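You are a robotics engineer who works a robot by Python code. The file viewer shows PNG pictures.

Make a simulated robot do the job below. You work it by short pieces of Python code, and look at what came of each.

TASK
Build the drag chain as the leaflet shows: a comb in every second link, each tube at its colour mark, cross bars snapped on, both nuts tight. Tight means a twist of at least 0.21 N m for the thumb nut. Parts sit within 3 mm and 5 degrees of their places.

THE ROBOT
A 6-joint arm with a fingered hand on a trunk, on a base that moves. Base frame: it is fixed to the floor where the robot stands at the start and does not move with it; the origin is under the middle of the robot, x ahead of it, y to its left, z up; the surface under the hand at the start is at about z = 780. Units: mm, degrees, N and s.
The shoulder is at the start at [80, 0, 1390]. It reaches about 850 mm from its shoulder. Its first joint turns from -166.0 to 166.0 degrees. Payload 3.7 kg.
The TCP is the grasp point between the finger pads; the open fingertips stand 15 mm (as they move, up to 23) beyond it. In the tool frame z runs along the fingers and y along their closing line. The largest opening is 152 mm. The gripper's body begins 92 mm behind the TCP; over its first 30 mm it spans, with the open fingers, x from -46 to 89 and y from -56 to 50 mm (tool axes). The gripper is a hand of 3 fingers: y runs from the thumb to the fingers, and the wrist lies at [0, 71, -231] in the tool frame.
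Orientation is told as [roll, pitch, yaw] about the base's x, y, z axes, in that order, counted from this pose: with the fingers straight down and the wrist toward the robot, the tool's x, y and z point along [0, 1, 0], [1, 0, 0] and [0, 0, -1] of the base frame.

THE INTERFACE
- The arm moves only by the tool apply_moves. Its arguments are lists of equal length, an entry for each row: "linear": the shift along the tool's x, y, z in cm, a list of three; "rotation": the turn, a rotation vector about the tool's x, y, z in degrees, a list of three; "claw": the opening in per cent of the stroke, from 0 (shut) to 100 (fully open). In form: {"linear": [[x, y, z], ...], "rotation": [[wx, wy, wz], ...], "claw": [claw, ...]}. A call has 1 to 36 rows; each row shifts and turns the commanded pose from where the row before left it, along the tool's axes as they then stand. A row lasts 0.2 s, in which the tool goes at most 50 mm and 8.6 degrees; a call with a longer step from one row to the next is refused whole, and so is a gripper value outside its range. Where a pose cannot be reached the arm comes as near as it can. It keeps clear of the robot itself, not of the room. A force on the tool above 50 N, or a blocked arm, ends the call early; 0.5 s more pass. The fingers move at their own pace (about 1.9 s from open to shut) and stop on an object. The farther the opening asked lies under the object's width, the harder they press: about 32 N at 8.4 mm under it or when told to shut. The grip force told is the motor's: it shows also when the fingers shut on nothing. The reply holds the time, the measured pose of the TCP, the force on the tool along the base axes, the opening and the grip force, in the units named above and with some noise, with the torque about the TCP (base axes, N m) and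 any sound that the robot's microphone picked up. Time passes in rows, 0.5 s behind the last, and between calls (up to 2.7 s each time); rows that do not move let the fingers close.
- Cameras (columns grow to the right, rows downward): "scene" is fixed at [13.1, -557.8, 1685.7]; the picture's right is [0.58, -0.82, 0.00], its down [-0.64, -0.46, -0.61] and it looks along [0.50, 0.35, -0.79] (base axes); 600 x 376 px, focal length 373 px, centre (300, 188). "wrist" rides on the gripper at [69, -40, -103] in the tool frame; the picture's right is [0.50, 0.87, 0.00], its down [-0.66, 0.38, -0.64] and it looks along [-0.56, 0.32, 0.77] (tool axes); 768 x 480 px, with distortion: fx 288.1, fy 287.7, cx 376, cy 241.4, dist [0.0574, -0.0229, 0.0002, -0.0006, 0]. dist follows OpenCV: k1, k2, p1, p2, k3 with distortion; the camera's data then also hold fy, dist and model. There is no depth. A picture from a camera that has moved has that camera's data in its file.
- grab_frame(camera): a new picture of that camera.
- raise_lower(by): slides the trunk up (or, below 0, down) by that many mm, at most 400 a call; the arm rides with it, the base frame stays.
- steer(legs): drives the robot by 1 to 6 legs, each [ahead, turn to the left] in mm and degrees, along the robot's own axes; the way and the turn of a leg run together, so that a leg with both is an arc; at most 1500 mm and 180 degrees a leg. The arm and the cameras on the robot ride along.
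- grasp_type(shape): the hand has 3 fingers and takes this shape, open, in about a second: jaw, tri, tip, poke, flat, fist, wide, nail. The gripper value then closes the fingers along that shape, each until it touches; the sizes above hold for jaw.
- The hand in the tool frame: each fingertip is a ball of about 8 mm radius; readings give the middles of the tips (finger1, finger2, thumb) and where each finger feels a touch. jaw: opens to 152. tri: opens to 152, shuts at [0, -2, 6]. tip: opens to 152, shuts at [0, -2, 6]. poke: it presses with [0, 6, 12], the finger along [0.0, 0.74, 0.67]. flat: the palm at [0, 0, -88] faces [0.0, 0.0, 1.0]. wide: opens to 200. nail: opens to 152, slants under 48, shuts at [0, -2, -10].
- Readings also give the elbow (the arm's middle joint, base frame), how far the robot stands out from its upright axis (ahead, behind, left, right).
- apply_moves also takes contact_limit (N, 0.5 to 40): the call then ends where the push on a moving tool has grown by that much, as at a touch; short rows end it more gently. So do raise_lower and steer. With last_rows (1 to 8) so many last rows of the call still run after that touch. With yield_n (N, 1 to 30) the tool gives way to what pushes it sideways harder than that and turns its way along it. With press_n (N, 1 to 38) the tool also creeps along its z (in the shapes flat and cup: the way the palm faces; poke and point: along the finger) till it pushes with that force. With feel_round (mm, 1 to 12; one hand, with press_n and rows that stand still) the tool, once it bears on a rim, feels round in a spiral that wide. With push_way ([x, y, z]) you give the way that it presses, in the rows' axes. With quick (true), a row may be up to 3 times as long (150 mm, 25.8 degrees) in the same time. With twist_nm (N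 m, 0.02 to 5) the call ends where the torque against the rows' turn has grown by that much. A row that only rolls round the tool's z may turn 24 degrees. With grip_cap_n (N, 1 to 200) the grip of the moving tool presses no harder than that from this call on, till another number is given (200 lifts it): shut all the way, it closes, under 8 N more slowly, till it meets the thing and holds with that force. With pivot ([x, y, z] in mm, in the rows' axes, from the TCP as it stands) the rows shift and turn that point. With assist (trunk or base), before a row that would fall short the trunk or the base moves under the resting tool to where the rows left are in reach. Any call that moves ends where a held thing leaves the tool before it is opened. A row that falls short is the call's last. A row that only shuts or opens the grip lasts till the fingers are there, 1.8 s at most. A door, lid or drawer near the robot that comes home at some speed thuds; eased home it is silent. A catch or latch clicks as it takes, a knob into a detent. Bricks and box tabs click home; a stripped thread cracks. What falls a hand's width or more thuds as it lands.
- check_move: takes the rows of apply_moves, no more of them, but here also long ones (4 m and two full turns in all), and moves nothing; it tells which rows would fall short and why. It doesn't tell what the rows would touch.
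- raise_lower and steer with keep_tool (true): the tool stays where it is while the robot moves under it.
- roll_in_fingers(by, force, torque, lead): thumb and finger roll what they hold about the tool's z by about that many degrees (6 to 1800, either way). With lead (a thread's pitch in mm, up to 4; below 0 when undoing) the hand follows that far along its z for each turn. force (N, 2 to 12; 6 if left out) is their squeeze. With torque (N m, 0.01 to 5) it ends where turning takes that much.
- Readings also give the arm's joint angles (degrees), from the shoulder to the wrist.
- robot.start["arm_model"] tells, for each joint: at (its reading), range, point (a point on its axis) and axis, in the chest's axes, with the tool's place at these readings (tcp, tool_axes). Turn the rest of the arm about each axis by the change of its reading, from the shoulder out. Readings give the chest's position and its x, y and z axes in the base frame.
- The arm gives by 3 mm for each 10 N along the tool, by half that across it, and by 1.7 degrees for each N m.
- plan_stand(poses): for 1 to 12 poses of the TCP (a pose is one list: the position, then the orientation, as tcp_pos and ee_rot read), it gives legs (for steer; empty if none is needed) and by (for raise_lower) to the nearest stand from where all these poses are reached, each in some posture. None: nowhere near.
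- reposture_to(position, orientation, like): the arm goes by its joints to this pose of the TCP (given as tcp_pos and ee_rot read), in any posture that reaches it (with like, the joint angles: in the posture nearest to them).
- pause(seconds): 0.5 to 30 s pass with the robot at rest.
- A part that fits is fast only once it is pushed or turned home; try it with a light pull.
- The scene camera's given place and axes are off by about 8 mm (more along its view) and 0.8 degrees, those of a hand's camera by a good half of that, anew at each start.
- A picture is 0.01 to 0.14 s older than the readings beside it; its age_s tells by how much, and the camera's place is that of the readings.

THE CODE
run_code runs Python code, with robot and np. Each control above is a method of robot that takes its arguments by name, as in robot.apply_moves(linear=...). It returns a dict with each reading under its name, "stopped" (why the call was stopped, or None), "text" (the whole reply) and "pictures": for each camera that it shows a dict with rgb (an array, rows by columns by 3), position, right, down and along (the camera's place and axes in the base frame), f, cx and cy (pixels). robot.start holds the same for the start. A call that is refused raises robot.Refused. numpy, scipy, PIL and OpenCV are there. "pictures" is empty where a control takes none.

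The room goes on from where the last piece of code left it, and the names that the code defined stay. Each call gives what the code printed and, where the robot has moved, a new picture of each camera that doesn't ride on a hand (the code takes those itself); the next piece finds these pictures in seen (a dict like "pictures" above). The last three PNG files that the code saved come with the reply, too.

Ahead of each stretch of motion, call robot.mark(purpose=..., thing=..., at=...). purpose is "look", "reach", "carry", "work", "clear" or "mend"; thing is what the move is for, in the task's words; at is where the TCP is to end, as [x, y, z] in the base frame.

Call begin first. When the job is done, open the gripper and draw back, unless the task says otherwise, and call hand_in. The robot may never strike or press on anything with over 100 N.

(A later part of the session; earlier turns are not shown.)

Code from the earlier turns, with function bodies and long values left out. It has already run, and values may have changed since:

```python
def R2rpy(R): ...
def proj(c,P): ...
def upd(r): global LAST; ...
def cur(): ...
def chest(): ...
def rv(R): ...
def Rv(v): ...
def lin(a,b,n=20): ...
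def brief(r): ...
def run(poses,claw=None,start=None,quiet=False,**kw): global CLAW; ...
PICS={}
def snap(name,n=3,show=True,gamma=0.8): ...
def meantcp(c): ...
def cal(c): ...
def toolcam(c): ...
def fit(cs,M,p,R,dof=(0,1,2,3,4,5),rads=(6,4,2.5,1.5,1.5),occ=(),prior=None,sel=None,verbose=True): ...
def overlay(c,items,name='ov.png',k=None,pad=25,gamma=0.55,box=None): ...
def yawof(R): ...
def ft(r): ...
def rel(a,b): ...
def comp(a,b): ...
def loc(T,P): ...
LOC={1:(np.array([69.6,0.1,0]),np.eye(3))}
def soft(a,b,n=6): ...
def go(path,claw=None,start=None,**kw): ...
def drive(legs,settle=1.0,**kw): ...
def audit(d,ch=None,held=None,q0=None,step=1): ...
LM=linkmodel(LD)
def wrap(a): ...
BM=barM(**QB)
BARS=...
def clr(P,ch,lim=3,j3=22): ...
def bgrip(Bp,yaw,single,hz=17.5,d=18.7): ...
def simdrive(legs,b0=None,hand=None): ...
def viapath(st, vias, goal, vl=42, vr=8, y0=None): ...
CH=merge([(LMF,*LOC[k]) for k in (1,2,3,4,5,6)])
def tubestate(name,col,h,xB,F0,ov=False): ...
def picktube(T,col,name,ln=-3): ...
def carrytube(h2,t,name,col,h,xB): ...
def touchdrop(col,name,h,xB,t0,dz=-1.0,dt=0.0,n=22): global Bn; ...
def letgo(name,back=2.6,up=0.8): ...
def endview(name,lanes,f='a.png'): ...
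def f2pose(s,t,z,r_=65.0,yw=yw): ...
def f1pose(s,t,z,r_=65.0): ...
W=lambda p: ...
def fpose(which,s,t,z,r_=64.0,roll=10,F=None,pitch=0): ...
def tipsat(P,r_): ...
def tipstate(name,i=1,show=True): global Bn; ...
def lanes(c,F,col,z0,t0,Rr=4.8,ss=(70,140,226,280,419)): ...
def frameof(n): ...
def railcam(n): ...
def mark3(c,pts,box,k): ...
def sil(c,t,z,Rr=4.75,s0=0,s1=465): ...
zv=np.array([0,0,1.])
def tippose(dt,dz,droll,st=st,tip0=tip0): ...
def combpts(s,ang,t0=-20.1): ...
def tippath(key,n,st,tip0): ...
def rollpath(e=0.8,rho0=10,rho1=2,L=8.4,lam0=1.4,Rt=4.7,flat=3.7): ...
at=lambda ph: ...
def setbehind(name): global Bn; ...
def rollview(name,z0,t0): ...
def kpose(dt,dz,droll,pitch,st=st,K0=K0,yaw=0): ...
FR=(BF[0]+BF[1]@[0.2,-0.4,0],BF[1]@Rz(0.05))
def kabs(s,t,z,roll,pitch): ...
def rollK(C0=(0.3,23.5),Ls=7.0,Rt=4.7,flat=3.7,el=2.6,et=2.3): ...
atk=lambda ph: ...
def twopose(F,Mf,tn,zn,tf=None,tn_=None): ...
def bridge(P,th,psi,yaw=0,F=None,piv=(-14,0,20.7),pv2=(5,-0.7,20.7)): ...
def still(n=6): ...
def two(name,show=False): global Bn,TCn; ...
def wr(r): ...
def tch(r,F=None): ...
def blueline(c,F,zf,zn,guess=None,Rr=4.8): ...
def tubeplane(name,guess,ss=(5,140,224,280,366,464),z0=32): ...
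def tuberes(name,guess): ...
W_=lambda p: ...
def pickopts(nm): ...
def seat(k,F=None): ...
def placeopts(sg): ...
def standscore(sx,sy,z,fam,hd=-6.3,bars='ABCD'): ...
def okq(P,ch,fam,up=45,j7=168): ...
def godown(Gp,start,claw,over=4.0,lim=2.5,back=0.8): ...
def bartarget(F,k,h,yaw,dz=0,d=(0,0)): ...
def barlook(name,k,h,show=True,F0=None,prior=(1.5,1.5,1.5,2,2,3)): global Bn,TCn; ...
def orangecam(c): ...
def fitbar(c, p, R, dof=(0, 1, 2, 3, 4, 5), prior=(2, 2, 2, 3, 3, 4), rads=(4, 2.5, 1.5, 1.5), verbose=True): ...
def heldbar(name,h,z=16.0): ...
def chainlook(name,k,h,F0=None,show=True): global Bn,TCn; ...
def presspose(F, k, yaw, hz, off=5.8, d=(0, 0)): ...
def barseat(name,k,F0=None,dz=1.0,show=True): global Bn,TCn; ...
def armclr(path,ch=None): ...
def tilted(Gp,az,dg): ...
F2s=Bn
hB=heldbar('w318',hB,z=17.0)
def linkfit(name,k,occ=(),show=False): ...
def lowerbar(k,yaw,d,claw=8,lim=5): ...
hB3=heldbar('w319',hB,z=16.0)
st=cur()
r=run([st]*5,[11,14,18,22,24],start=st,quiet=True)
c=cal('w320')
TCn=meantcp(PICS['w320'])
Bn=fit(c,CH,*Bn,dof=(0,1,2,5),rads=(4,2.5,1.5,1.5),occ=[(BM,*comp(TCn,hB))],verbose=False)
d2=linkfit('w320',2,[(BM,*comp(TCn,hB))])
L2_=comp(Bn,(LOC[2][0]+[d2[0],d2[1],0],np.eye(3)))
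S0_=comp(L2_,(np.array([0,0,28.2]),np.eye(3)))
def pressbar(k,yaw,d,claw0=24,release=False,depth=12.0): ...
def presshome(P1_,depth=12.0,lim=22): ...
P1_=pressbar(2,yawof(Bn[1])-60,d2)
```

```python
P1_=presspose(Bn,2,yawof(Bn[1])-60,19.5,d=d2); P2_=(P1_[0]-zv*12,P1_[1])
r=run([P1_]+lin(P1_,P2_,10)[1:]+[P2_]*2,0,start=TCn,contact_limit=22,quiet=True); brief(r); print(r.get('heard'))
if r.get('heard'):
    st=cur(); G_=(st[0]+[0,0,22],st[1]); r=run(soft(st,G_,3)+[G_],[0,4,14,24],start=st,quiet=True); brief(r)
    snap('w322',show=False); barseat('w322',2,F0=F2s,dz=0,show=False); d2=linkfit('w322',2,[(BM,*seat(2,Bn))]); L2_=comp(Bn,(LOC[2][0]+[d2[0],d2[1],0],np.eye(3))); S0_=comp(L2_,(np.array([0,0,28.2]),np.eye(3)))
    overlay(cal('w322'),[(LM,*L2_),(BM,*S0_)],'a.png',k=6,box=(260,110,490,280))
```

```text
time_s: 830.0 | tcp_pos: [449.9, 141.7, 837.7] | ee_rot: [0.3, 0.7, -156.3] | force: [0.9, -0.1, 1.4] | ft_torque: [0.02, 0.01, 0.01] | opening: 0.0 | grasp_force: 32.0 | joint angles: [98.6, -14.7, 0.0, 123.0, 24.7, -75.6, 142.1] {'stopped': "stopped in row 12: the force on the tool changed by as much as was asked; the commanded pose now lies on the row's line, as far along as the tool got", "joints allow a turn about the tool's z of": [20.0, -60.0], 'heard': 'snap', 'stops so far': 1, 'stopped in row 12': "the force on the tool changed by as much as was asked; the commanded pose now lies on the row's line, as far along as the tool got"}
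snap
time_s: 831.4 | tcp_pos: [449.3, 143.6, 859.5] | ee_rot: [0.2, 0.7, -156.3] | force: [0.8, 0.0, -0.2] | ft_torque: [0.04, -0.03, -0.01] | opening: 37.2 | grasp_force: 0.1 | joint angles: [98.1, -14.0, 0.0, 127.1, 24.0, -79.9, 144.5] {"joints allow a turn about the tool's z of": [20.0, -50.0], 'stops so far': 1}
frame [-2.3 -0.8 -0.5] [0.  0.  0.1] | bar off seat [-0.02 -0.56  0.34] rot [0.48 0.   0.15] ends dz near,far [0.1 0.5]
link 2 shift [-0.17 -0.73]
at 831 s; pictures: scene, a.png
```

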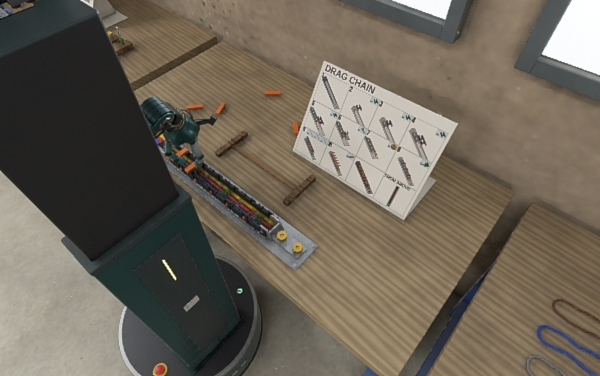

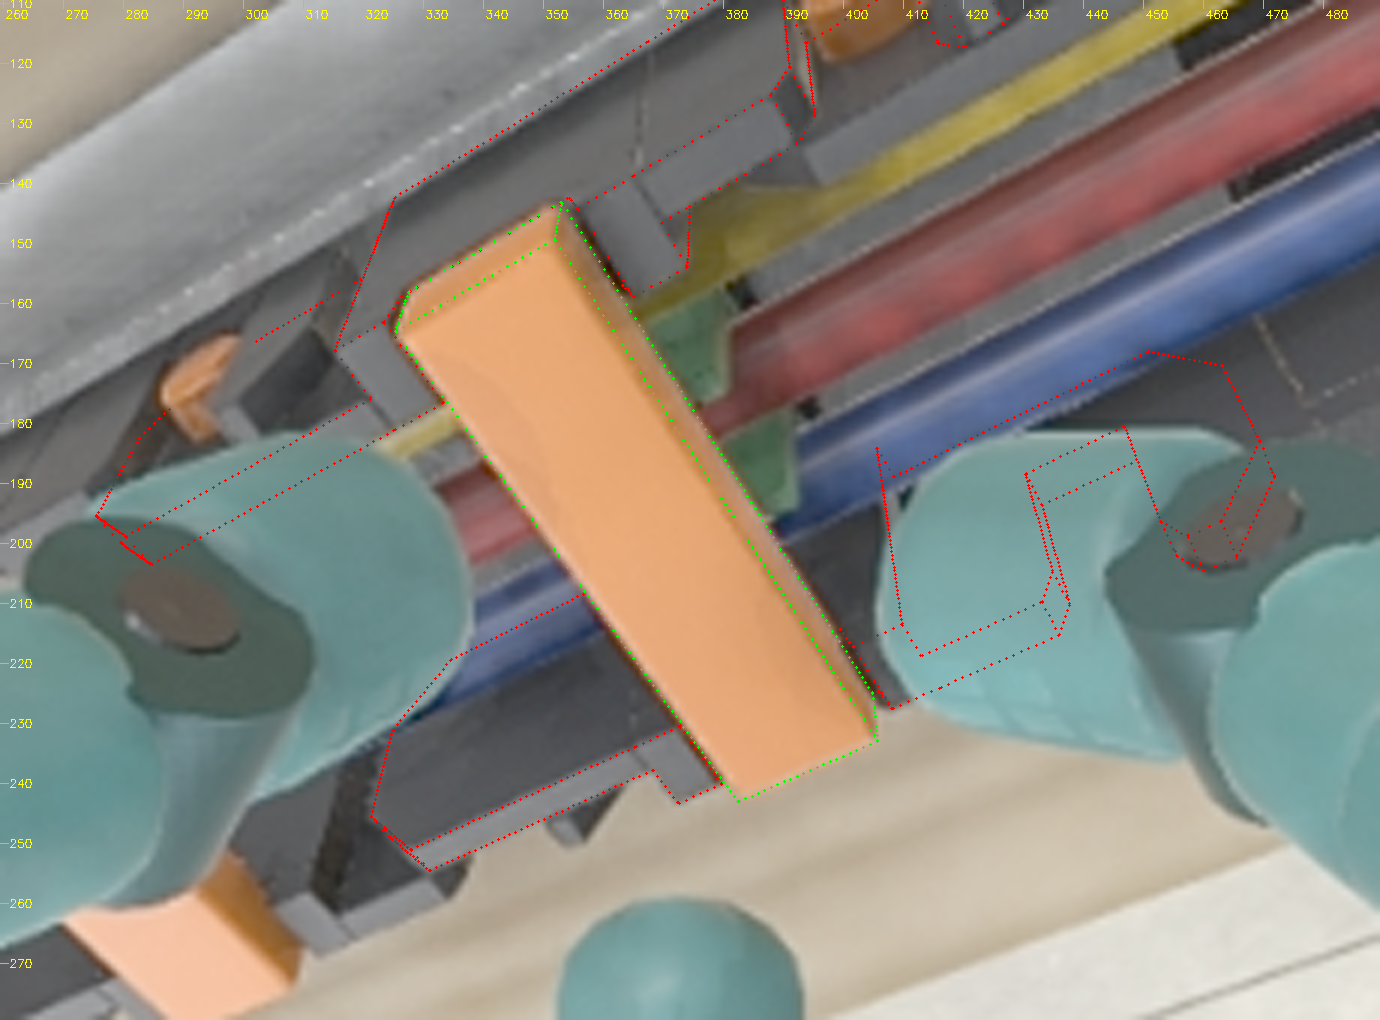

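```python
legs=[(58,0),(217,-90.2)]; e_=simdrive(legs)
st=cur(); G_=(st[0]+[0,0,18],st[1]); GB=bgrip(BARS['B'],wrap(yawof(BARS['B'][1])-90),'thumb'); print(R2rpy(GB[1]))
robot.mark(purpose='reach',thing='cross bar',at=GB[0].round().tolist())
r=run(soft(st,G_,2),26,start=st,quiet=True)
r=drive(legs); print(r['chest position'])
ch=chest()
for n,sg,y in (('B','thumb',-161.9),('D','thumb',-141.5),('A','f1',-106.9),('C','f1',-117.1)): print(n,okq(bgrip(BARS[n],y,sg),ch,'R',45,170),clr(bgrip(BARS[n],y,sg),ch))
for k,sg,y in ((3,'thumb',173.7),(4,'thumb',173.7),(5,'f1',113.7),(6,'f1',113.7)): print(k,okq(bgrip(seat(k),y,sg),ch,'R',30),[okq(presspose(FR,k,y+e,24),ch,'R',10) for e in (-30,30)])
```

```text
leg end [182.5 148.   83.9] hand [455. 201.]
leg end [334.7 270.3  -6.3] hand [387.  -3.]
min column gap 45.0 min leg gap 62.0 min leaf 321.0
[   0.     0.  -161.9]
base [330.5, 262.4, -9.1] t 837.2 {'cut short': 'leg 2'}
time_s: 837.2
tcp_pos: [373.8, -16.0, 878.1]
ee_rot: [0.3, 0.6, 111.1]
force: [-0.8, -0.4, -0.3]
ft_torque: [-0.04, 0.02, 0.0]
opening: 41.4
grasp_force: 0.0
shape: tip
fingertips: [[25.1, 14.0, 5.9], [-23.8, 14.1, 5.9], [-0.2, -28.4, 6.0]]
joint angles: [98.4, -13.0, 0.0, 130.4, 23.9, -83.9, 146.0]
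elbow: [424.5, 288.9, 1018.5]
trunk travel left (down, up): [-719.0, 121.0]
robot x, y, heading: [330.5, 262.4, -9.1]
stands out: [268.0, 268.0, 304.0, 364.0]
chest position: [331.7, 261.5, 1358.0]
chest axes: [[0.9875, -0.1578, 0.0005], [0.1578, 0.9875, 0.0], [-0.0005, 0.0001, 1.0]]
stops so far: 1
cut short: leg 2
time_s: 838.2 | tcp_pos: [374.1, -16.2, 878.1] | ee_rot: [0.3, 0.6, 111.1] | force: [-0.8, 0.0, 0.5] | ft_torque: [-0.01, -0.01, -0.02] | opening: 41.4 | grasp_force: 0.1 | joint angles: [98.4, -13.0, 0.0, 130.4, 23.9, -83.9, 146.0] {'mean force': [-0.16, 0.17, 0.03], 'stops so far': 1}
[332.2, 261.3, 1358.0]
B [-13.58697293  -6.59149486   0.         106.8584458    9.89730656
 -61.43982434 164.72722212] (307, 260, 254, 'R', 164)
D [ 30.53618893  25.10916824   0.          64.51675244  39.41850068
 -82.1097462   98.9143648 ] (33, 5, 148, 'R', 98)
A [-18.13533007  -6.64645707   0.         106.91247488  35.70808694
 -81.94423448 116.67152738] (326, 321, 296, 'R', 116)
C [  8.42335185  36.67677043   0.          43.73722735  40.66975671
 -76.51879645  91.11119748] (116, 110, 58, 'R', 91)
3 [  87.59671592  -21.81912657    0.          126.05355041   40.92350561
 -101.09977535   98.97536046] [array([ 92.00421449, -28.97838591,   0.        , 133.83116869,
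        35.65588696, -86.08477848, 118.76801572]), None]
4 [  87.44138076   -9.60132597    0.          116.57013228   41.29063867
 -103.0619753   100.92899608] [array([ 90.10568595, -16.09222966,   0.        , 125.80674095,
        34.90700289, -89.00729234, 123.05951216]), None]
5 [ 87.85237384  -8.1543929    0.         115.22315496  20.10591631
 -72.3124228  149.24624509] [None, array([ 89.35530607,  -4.19295491,   0.        , 115.08577176,
        34.63098285, -89.5739383 , 124.30962348])]
6 [ 87.6809543    3.33159892   0.         102.82684433  20.10885585
 -71.40110267 149.07924278] [None, array([ 88.86792028,   7.15081051,   0.        , 101.81506281,
        34.48159235, -87.7270163 , 123.59383624])]
at 838 s; pictures: scene
```

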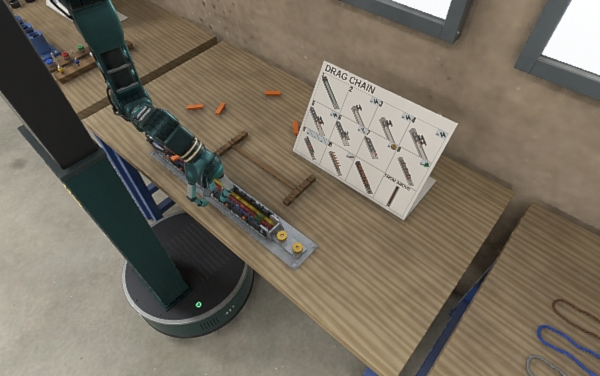

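```python
def tobar(nm,sg,yaw,vias,lead=(),ln=None,hover=30,claw=26,vl=46):
    Gp=bgrip(BARS[nm],yaw,sg,hz=17)
    if ln: Gp=tilted(Gp,*ln)
    st=cur(); Hp=(Gp[0]+[0,0,hover],Gp[1]); path=viapath(st,list(lead)+list(vias),Hp,vl=vl); Q=audit(path); print(len(path),'arm',min(x for x in armclr(path) if x is not None))
    return Gp,path
def lookbar(name,nm,sg,show=True):
    snap(name,show=False); c=cal(name); TC=meantcp(PICS[name]); B_=fit(c,BM,*BARS[nm],dof=(0,1,5),rads=(8,5,3,2,1.5)); print('moved',rel(BARS[nm],B_)[0].round(1),rv(rel(BARS[nm],B_)[1]).round(1)); BARS[nm]=B_
    y=min([y for s_,y in pickopts(nm) if s_==sg],key=lambda y:abs(wrap(y-R2rpy(TC[1])[2]))); print('tcp in bar',rel(B_,TC)[0].round(1),'yaw err',round(wrap(R2rpy(TC[1])[2]-y),2))
    if show: overlay(c,[(BM,*B_)],'a.png',k=5,pad=45)
    return TC,y
Gp,path=tobar('B','thumb',-161.9,[(560,20,880,-155),(690,170,862,-163)])
r=go(path+[path[-1]],26); TC,y=lookbar('w323','B','thumb')
```

```text
q min [-14. -14. 113.   9. -84. 146.] max [ 94.  -6. 132.  24. -68. 166.] jump 9.3 leaf 111.0 wall 254.0 low [860, 861, 862, 862, 862, 862, 860, 858, 853, 847, 838, 827, 814, 810, 808]
15 arm 263
time_s: 841.7 | tcp_pos: [738.7, 289.5, 824.3] | ee_rot: [0.2, 0.0, -162.0] | force: [0.0, 0.2, -0.2] | ft_torque: [-0.02, 0.01, -0.03] | opening: 41.4 | grasp_force: 0.0 | joint angles: [-13.4, -5.9, 0.0, 112.1, 9.2, -67.3, 165.8] {"joints allow a turn about the tool's z of": [0.0, -90.0], 'stops so far': 1}
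   err [ 1.7 -1.3 -1.8] [-0.19 -0.06 -0.1 ]
fit n [117] of [117] rms 0.27 p [720.43 286.59 779.1 ] rpy [  0.     0.   -71.98] sd [0.1  0.18 0.36]
moved [-1.1  1.7  0. ] [ 0.   0.  -0.1]
tcp in bar [ 3.9 19.  44.8] yaw err -0.09
at 842 s; pictures: scene, a.png
```

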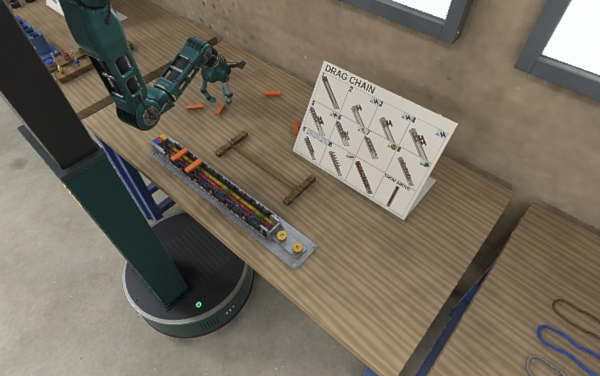

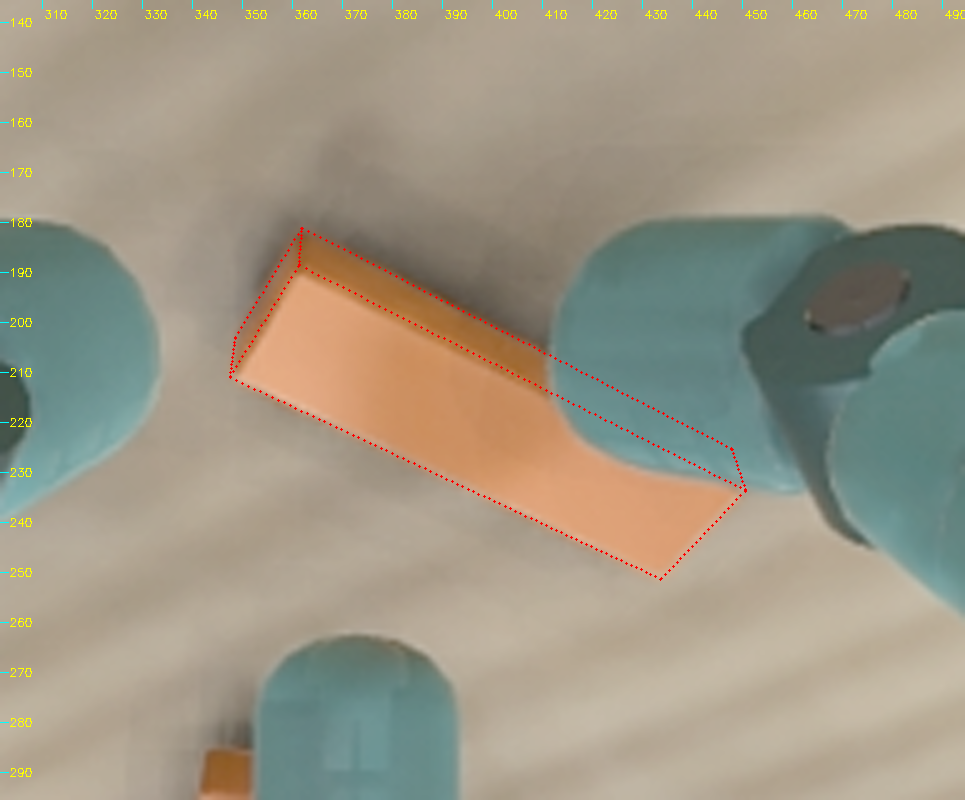

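```python
def downto(nm,sg,y,TC,ln=None,claw=26):
    Gp=bgrip(BARS[nm],y,sg,hz=16.5,d=20.0)
    if ln: Gp=tilted(Gp,*ln)
    a=(Gp[0]+[0,0,14],Gp[1]); b=(Gp[0]+[0,0,4],Gp[1]); e=(Gp[0]-[0,0,4.5],Gp[1])
    r=run(soft(TC,a,3)[:-1]+[a,((a[0]+b[0]*2)/3,b[1]),b],claw,start=TC,quiet=True)
    r=run(lin(b,e,7)[1:],claw,start=b,contact_limit=3,quiet=True); brief(r); ft(r); return Gp
Gp=downto('B','thumb',y,TC); TC,y=lookbar('w324','B','thumb')
```

```text
time_s: 845.1 | tcp_pos: [737.2, 293.5, 793.7] | ee_rot: [0.2, 0.0, -162.0] | force: [-0.2, 0.4, 0.4] | ft_torque: [-0.03, 0.01, -0.02] | opening: 36.9 | grasp_force: 7.7 | joint angles: [-14.3, -6.6, 0.0, 106.5, 9.1, -60.9, 165.7] {'stopped': "stopped in row 7: the force on the tool changed by as much as was asked; the commanded pose now lies on the row's line, as far along as the tool got", "joints allow a turn about the tool's z of": [0.0, -100.0], 'stops so far': 1, 'stopped in row 7': "the force on the tool changed by as much as was asked; the commanded pose now lies on the row's line, as far along as the tool got"}
  tips [[17.4, 9.3, 2.4], [-17.0, 10.1, 2.8], [0.0, -21.2, 3.9]] touch None grip 7.7 open 36.9
fit n [119] of [124] rms 0.31 p [719.11 287.51 779.1 ] rpy [  0.     0.   -69.41] sd [0.1  0.15 0.3 ]
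moved [-1.3 -1.   0. ] [0.  0.  2.6]
tcp in bar [ 0.9 18.4 15.3] yaw err -2.72
at 845 s; pictures: scene, a.png
```

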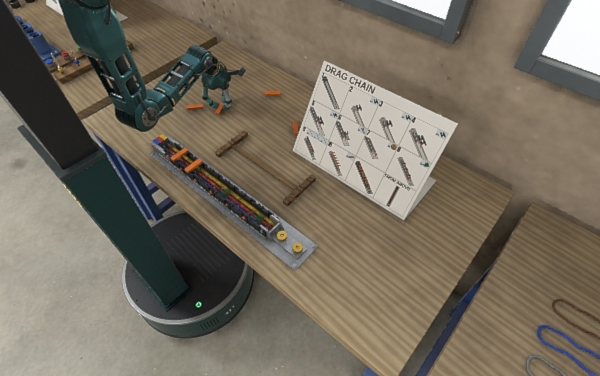

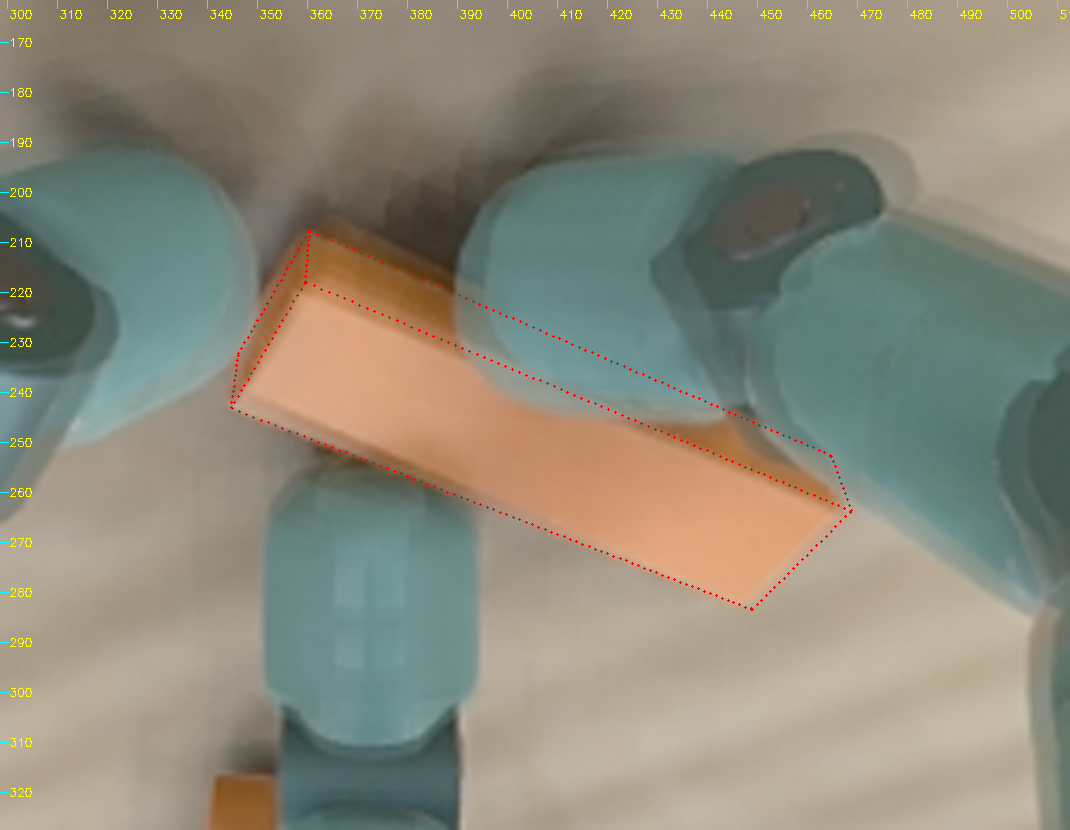

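```python
r=upd(robot.pause(seconds=0.5)); print(r['text']); TC,y=lookbar('w325','B','thumb')
```

```text
time_s: 845.8
tcp_pos: [737.3, 291.9, 797.0]
ee_rot: [0.2, 0.0, -162.0]
force: [0.7, -0.5, 1.6]
mean force: [0.05, 0.17, 0.74]
ft_torque: [-0.01, 0.04, 0.02]
opening: 40.1
grasp_force: 0.1
shape: tip
fingertips: [[24.8, 13.9, 5.5], [-24.7, 13.6, 6.0], [-0.4, -27.0, 6.4]]
touch: [[23.9, 14.8, 15.9], [-24.8, 12.9, 15.2], -]
joint angles: [-14.4, -6.6, 0.0, 106.6, 9.1, -61.0, 165.8]
elbow: [409.1, 246.7, 1016.1]
trunk travel left (down, up): [-719.0, 121.0]
robot x, y, heading: [330.5, 262.4, -9.1]
stands out: [489.0, 268.0, 304.0, 304.0]
chest position: [332.1, 262.1, 1358.1]
chest axes: [[0.9875, -0.1578, 0.0002], [0.1578, 0.9875, 0.0], [-0.0002, 0.0, 1.0]]
stops so far: 1
fit n [153] of [156] rms 0.27 p [719.38 287.59 779.1 ] rpy [  0.     0.   -70.28] sd [0.07 0.15 0.25]
moved [0.  0.3 0. ] [ 0.   0.  -0.9]
tcp in bar [ 1.2 18.5 16.9] yaw err -1.82
at 846 s; pictures: scene, a.png
```

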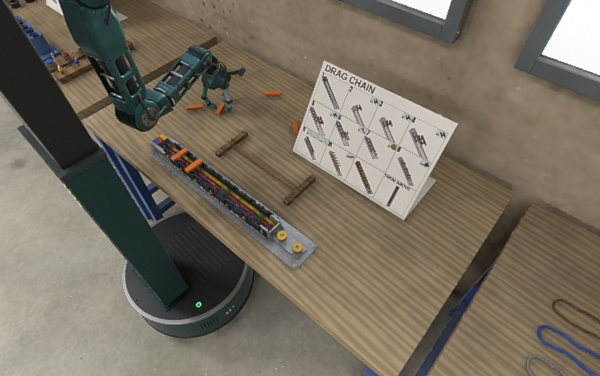

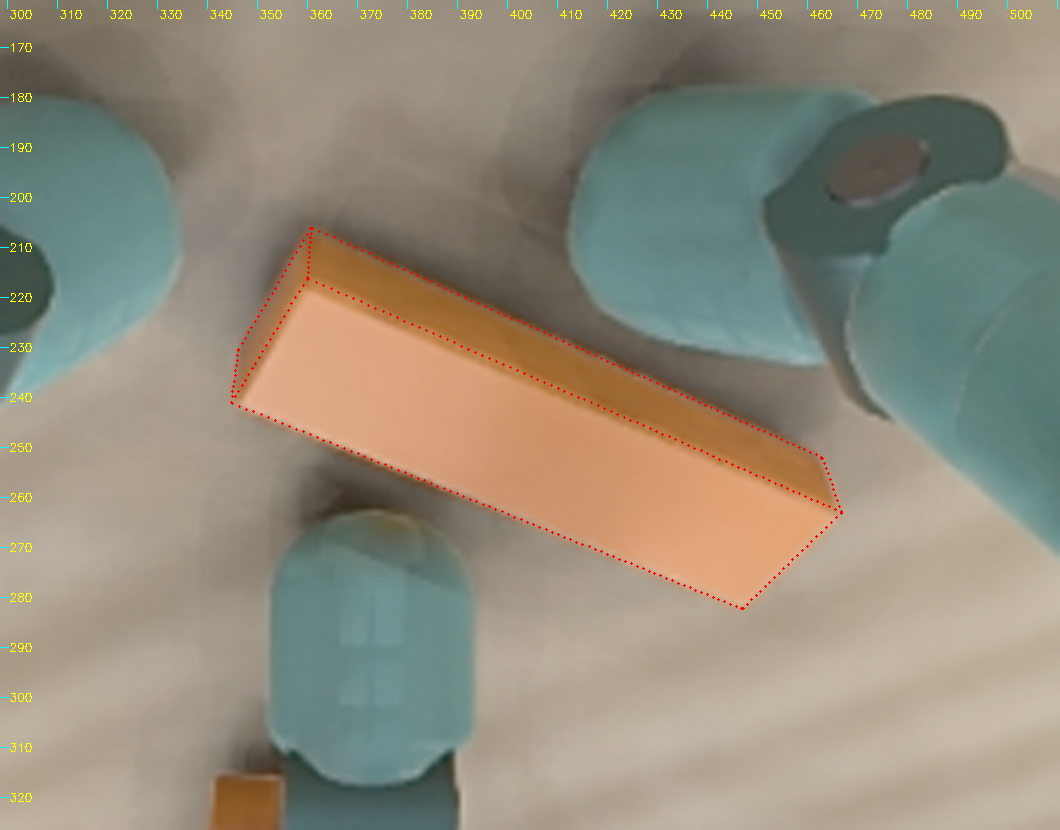

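```python
def gripbar(nm,sg,y,TC,name,ln=None,down=1.2,claw=9.5,cap=12):
    global hB
    Gp=bgrip(BARS[nm],y,sg,hz=16.5,d=19.8)
    if ln: Gp=tilted(Gp,*ln)
    G_=(np.r_[Gp[0][:2],TC[0][2]],Gp[1]); G2=(G_[0]-[0,0,down],G_[1])
    r=run([G_,G_,G_,G2,G2,G2,G2],[22,17,13.5,11,claw,claw,claw],start=TC,grip_cap_n=cap,quiet=True); brief(r); ft(r)
    h0=rel(cur(),BARS[nm])
    if r['grasp_force']<5: return None
    st=cur(); r=run([(st[0]+[0,0,z_],st[1]) for z_ in (4,12,22,30)],claw,start=st,quiet=True); ft(r)
    snap(name,show=False); ct=toolcam(PICS[name]); h1=fit(ct,BM,*h0,rads=(6,4,2.5,1.5,1.5),prior=(2,2,2,3,3,3)); print('h0',h0[0].round(1),'->',rel(h0,h1)[0].round(1),rv(rel(h0,h1)[1]).round(1))
    hB=heldbar(name,h1,z=h0[0][2]-1.0); overlay(ct,[(BM,*hB)],'a.png',k=7); return hB
gripbar('B','thumb',y,TC,'w326')
```

```text
time_s: 848.3 | tcp_pos: [737.5, 295.3, 795.1] | ee_rot: [-0.3, -0.1, -160.1] | force: [-0.6, -1.1, 1.8] | ft_torque: [-0.01, -0.01, -0.02] | opening: 26.3 | grasp_force: 11.8 | joint angles: [-13.9, -6.1, 0.0, 105.9, 11.1, -61.4, 163.1] {'mean force': [0.82, -0.77, 1.5], 'touch': [[7.6, 7.9, 5.1], [-8.1, 8.2, 2.8], [0.4, -9.9, 3.5]], "joints allow a turn about the tool's z of": [0.0, -100.0], 'stops so far': 1}
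  tips [[14.1, 8.7, 4.2], [-13.4, 8.2, 4.4], [0.2, -15.1, 2.9]] touch [[7.6, 7.9, 5.1], [-8.1, 8.2, 2.8], [0.4, -9.9, 3.5]] grip 11.8 open 26.3
  tips [[14.1, 8.7, 4.2], [-13.4, 8.2, 4.4], [0.2, -15.1, 2.9]] touch [[8.5, 8.1, 4.0], [-8.7, 7.9, 3.7], [0.4, -9.9, 4.8]] grip 12.0 open 25.9
fit n [66] of [67] rms 0.28 p [-0.66 19.1  15.81] rpy [-178.34    3.2    -0.4 ] sd [0.87 0.71 1.01 0.99 1.18 0.66]
h0 [ 1.2 19.6 16. ] -> [-1.8  0.5  0.2] [ 1.6 -2.9  0.6]
held [-0.37 18.02 15.03] -2.09 | [-0.52 19.01 15.03] -1.62
at 850 s; pictures: scene, a.png
```

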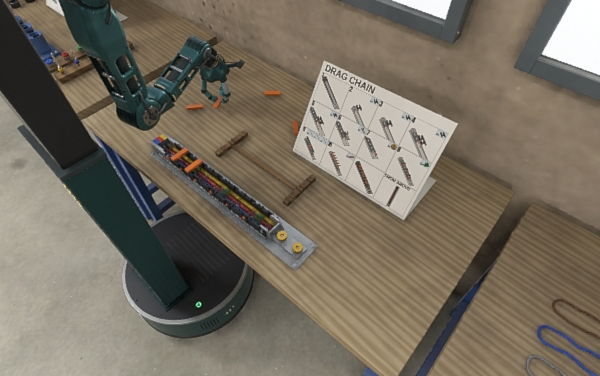

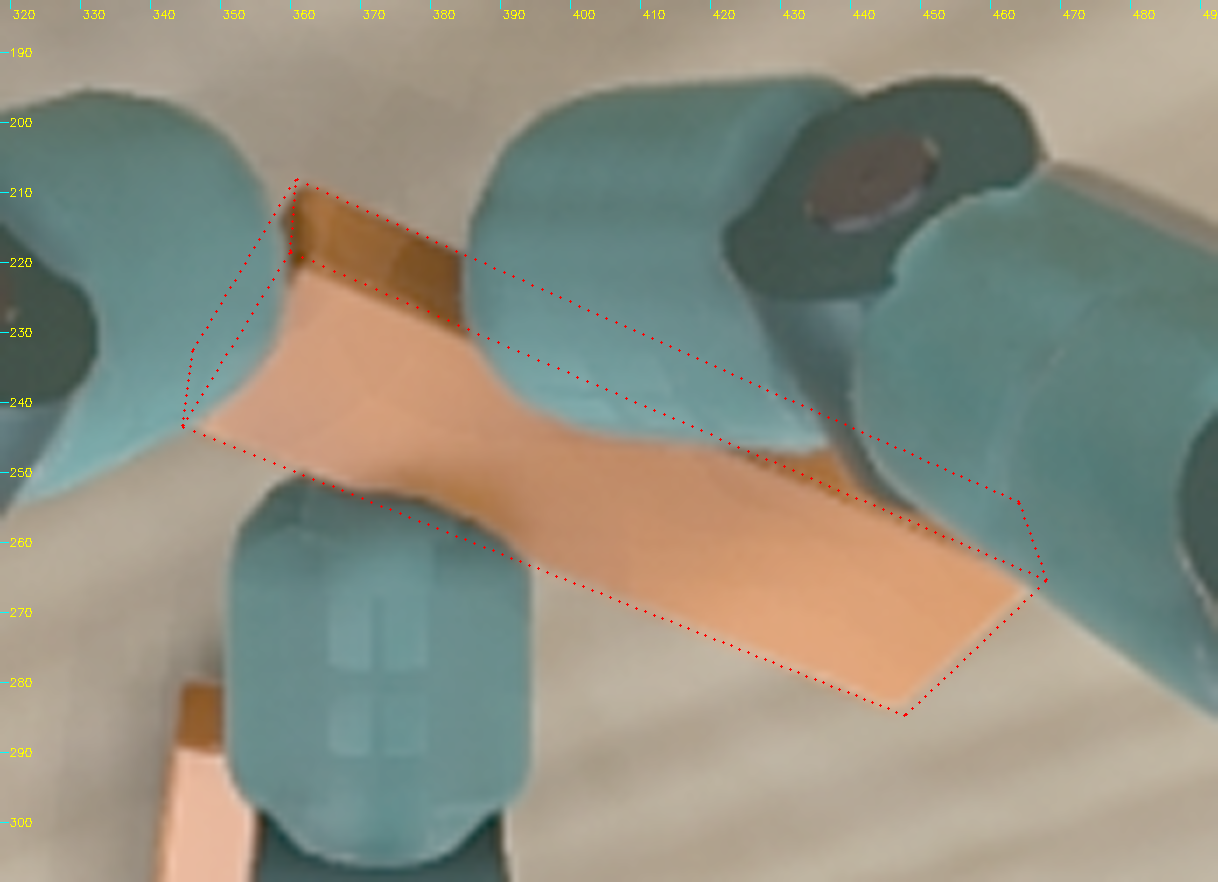

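```python
FL=(F2s[0].copy(),F2s[1].copy())
def carrybar(k,yaw,vias,name,z,claw=9.5,dz=15):
    global hB,dL
    st=cur(); GT=bartarget(FL,k,hB,yaw); HT=(GT[0]+[0,0,dz],GT[1]); path=viapath(st,vias,HT,vl=44); audit(path); print(len(path),'arm',min(x for x in armclr(path) if x is not None))
    robot.mark(purpose='carry',thing='cross bar',at=GT[0].round().tolist())
    r=go(path+[path[-1]],claw); ft(r); return aim(name,k,z)
def aim(name,k,z):
    global hB,dL
    snap(name,show=False); hB=heldbar(name,hB,z=z); off,er=chainlook(name,k,hB,F0=FL,show=False); dL=linkfit(name,k,[(BM,*comp(TCn,hB))],True); print('   => off link',(off-[dL[0],dL[1],0]).round(2)); return off-[dL[0],dL[1],0],er
hB=heldbar('w326',hB,z=15.6)
carrybar(3,173.7,[(690,170,862,-163),(570,70,880,-135)],'w327',15.6)
```

```text
held [-0.77 18.42 15.6 ] -2.02 | [-0.95 19.42 15.6 ] -1.54
q min [ -10.  -22.  114.   11. -102.  102.] max [ 88.  -7. 132.  41. -69. 164.] jump 12.2 leaf 119.0 wall 258.0 low [811, 823, 835, 846, 855, 862, 864, 860, 848, 832, 826, 824]
12 arm 268
time_s: 852.7 | tcp_pos: [462.6, 72.5, 842.3] | ee_rot: [0.0, 0.0, 172.3] | force: [-0.2, -0.3, -0.2] | ft_torque: [0.0, -0.01, 0.0] | opening: 25.2 | grasp_force: 12.0 | joint angles: [87.3, -21.5, 0.0, 129.0, 41.2, -102.4, 102.4] {'touch': [[7.8, 8.3, 4.3], [-8.7, 8.5, 3.9], [0.3, -9.5, 3.5]], "joints allow a turn about the tool's z of": [60.0, -20.0], 'stops so far': 1}
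   err [ 1.8 -1.9  0.8] [0.   0.   0.43]
  tips [[13.1, 8.3, 3.6], [-13.4, 8.2, 4.4], [0.3, -15.3, 3.5]] touch [[7.8, 8.3, 4.3], [-8.7, 8.5, 3.9], [0.3, -9.5, 3.5]] grip 12.0 open 25.2
held [-0.57 18.64 15.6 ] -1.76 | [-0.66 19.65 15.6 ] -1.34
frame [-2.1  1.1 -0.2] [ 0.    0.   -0.17] | bar off seat [ 2.36  1.1  16.45] rot [ 0.03 -0.    0.11]
link 3 shift [0.72 0.42]
   => off link [ 1.65  0.68 16.45]
at 853 s; pictures: scene, a.png
```

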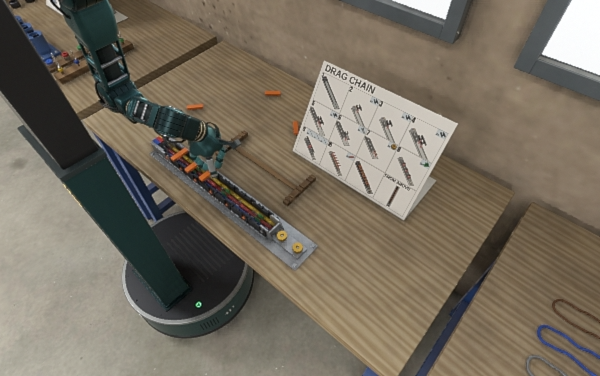

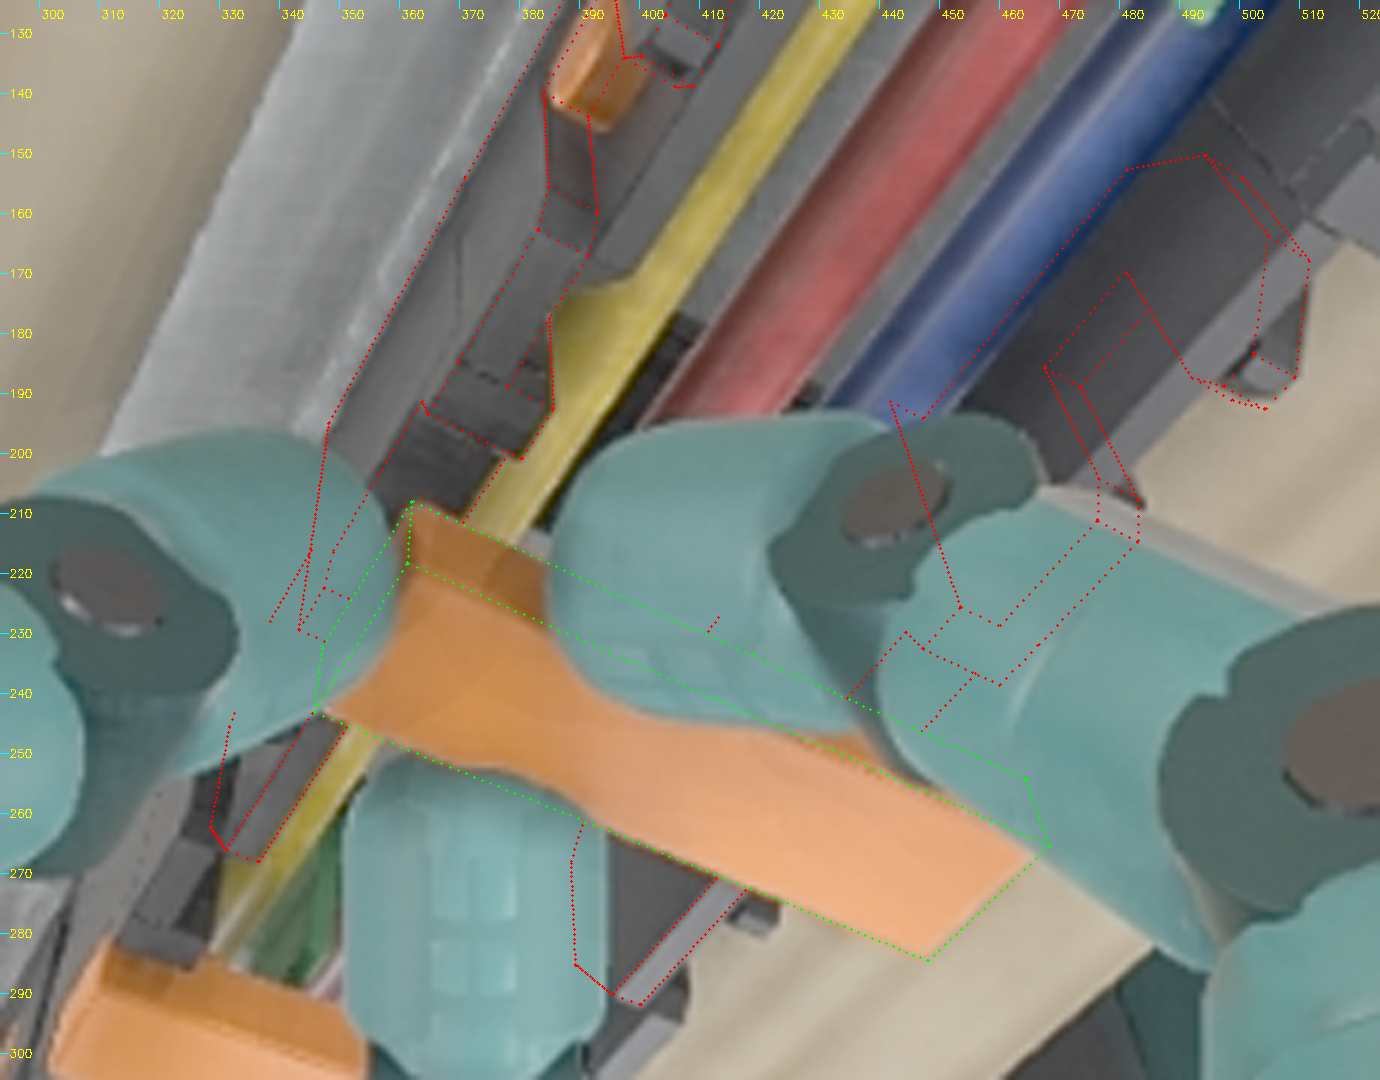

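```python
def tomouth(k,yaw,name,z,claw=9.5,dz=6.0):
    GT=bartarget(Bn,k,hB,yaw,dz=dz,d=dL); a=(GT[0]+[0,0,3],GT[1]); r=run(soft(TCn,a,3)+[GT,GT],claw,start=TCn,quiet=True); brief(r); return aim(name,k,z)
tomouth(3,173.7,'w328',15.6)
```

```text
time_s: 854.2 | tcp_pos: [461.5, 74.2, 831.3] | ee_rot: [0.1, 0.0, 171.9] | force: [-0.3, 0.1, 0.4] | ft_torque: [0.0, -0.01, 0.0] | opening: 25.7 | grasp_force: 11.8 | joint angles: [87.6, -22.4, 0.0, 127.0, 40.7, -100.1, 100.6] {'touch': [[7.6, 8.1, 4.0], [-7.2, 7.9, 3.9], [-0.6, -10.0, 4.0]], "joints allow a turn about the tool's z of": [60.0, -20.0], 'stops so far': 1}
held [-0.68 19.03 15.6 ] -0.65 | [-0.85 19.64 15.6 ] -1.17
frame [-1.7  0.  -0.8] [ 0.    0.   -0.14] | bar off seat [0.06 0.26 5.39] rot [-0.01 -0.11 -1.02]
link 3 shift [0.41 0.29]
   => off link [-0.35 -0.03  5.39]
at 854 s; pictures: scene, a.png
```

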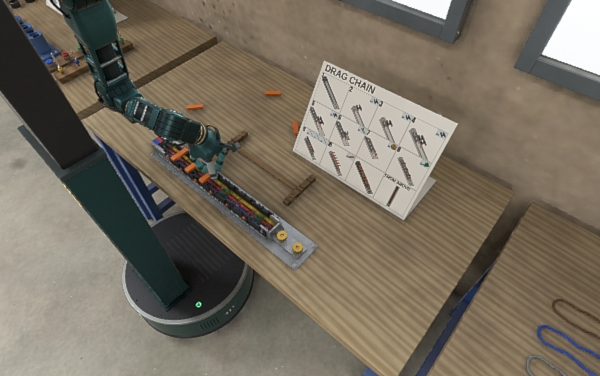

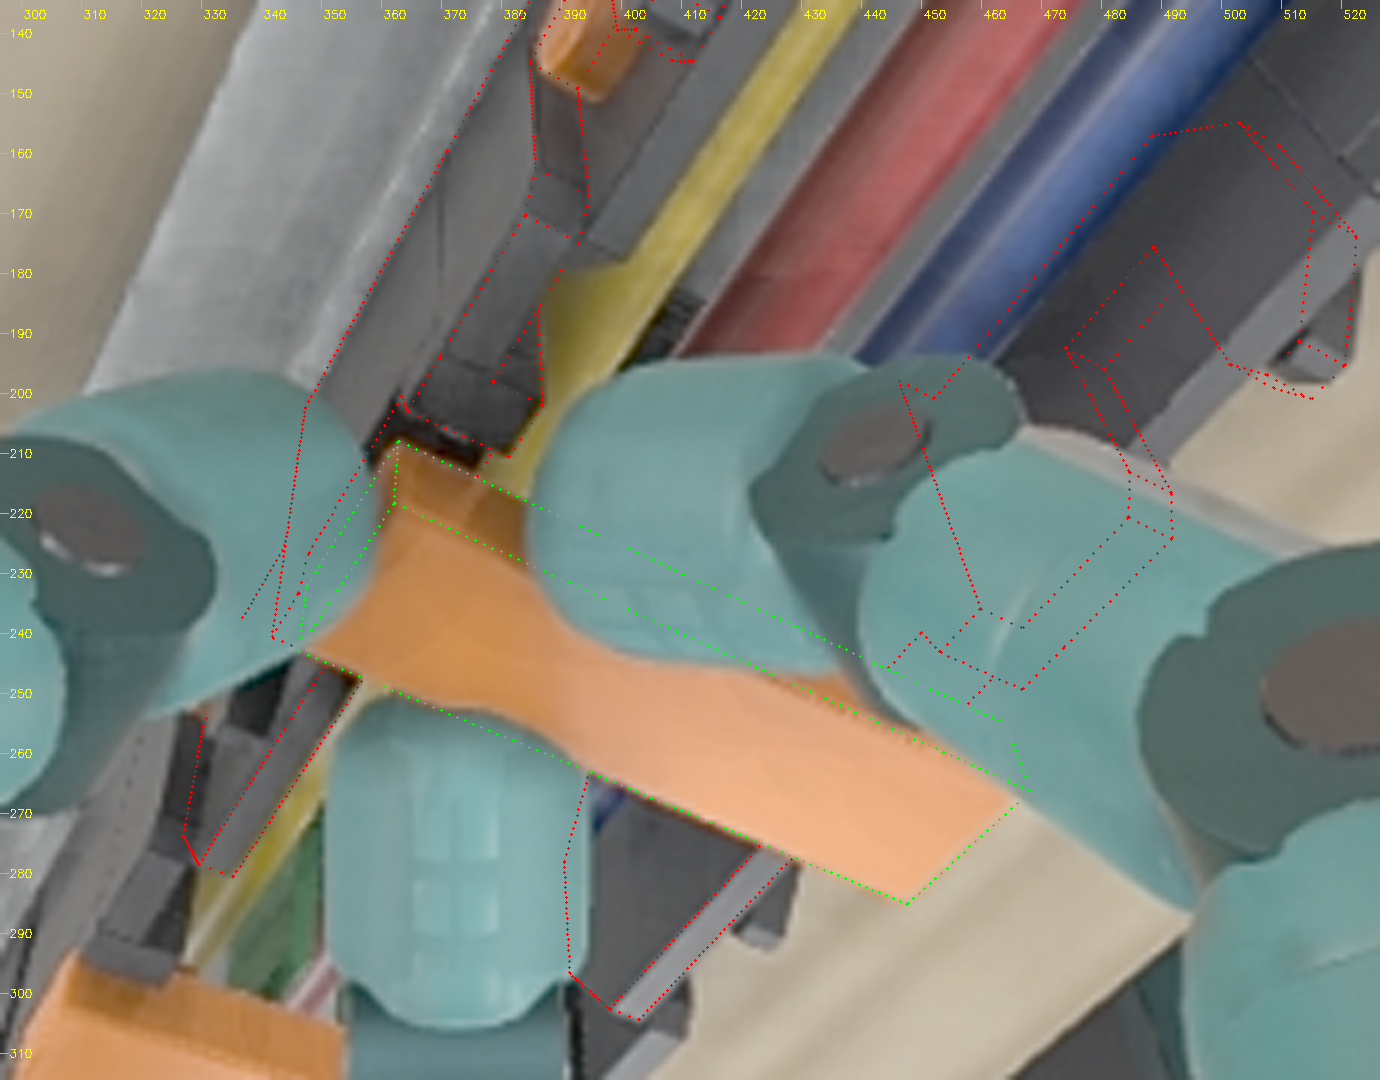

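```python
def setbar(k,yaw,claw=9.5,dz=0.0):
    G0=bartarget(Bn,k,hB,yaw,dz=4.2,d=dL); G1=(G0[0]-zv*(4.2-dz),G0[1])
    r=run([G0]+lin(G0,G1,3)[1:]+[G1,G1],claw,start=TCn,quiet=True); brief(r); ft(r); return r
def seatcheck(name,k,dz=0.0):
    global dL
    snap(name,show=False); off,er=barseat(name,k,F0=FL,dz=dz,show=False); dL=linkfit(name,k,[(BM,*seat(k,Bn))]); Lk_=comp(Bn,(LOC[k][0]+[dL[0],dL[1],0],np.eye(3))); S0_=comp(Lk_,(np.array([0,0,28.2]),np.eye(3))); c=cal(name)
    b=fit(c,BM,S0_[0]+[0,0,dz],S0_[1],dof=(0,1,2,3,5),rads=(4,2.5,1.5,1.5),prior=(0.3,0.3,3,9,5,1),occ=[(LM,*Lk_)],verbose=False); e=rel(S0_,b); print('   bar on link',e[0].round(2),'rot',rv(e[1]).round(2))
    u=proj(c,S0_[0]+[0,0,8]).round().astype(int); overlay(c,[(LM,*Lk_),(BM,*S0_)],'a.png',k=6,box=(max(u[0]-110,0),max(u[1]-85,0),u[0]+110,u[1]+85)); return e[0],rv(e[1])
r=setbar(3,173.7)
st=cur(); r=run([st,st],[17,24],start=st,quiet=True); seatcheck('w329',3,1.0)
```

```text
time_s: 855.9 | tcp_pos: [462.1, 73.5, 826.7] | ee_rot: [0.1, -0.1, 172.8] | force: [-0.2, -0.3, 0.7] | ft_torque: [0.01, -0.02, 0.01] | opening: 26.5 | grasp_force: 11.6 | joint angles: [87.5, -22.2, 0.0, 125.8, 40.7, -100.0, 99.3] {'mean force': [0.12, -0.06, 0.8], 'touch': [[7.8, 8.2, 3.1], [-7.1, 7.7, 3.4], [-0.1, -10.7, 3.3]], "joints allow a turn about the tool's z of": [60.0, -20.0], 'stops so far': 1}
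  tips [[12.7, 7.8, 2.6], [-14.1, 8.3, 3.0], [0.3, -15.3, 3.5]] touch [[7.8, 8.2, 3.1], [-7.1, 7.7, 3.4], [-0.1, -10.7, 3.3]] grip 11.6 open 26.5
frame [-1.6  0.7 -0.3] [ 0.    0.   -0.11] | bar off seat [ 0.59 -0.07  0.75] rot [-0.3  -0.    0.33] ends dz near,far [0.9 0.6]
link 3 shift [0.52 0.32]
   bar on link [ 0.26 -0.13  1.03] rot [-0.21 -0.    0.28]
at 857 s; pictures: scene, a.png
```

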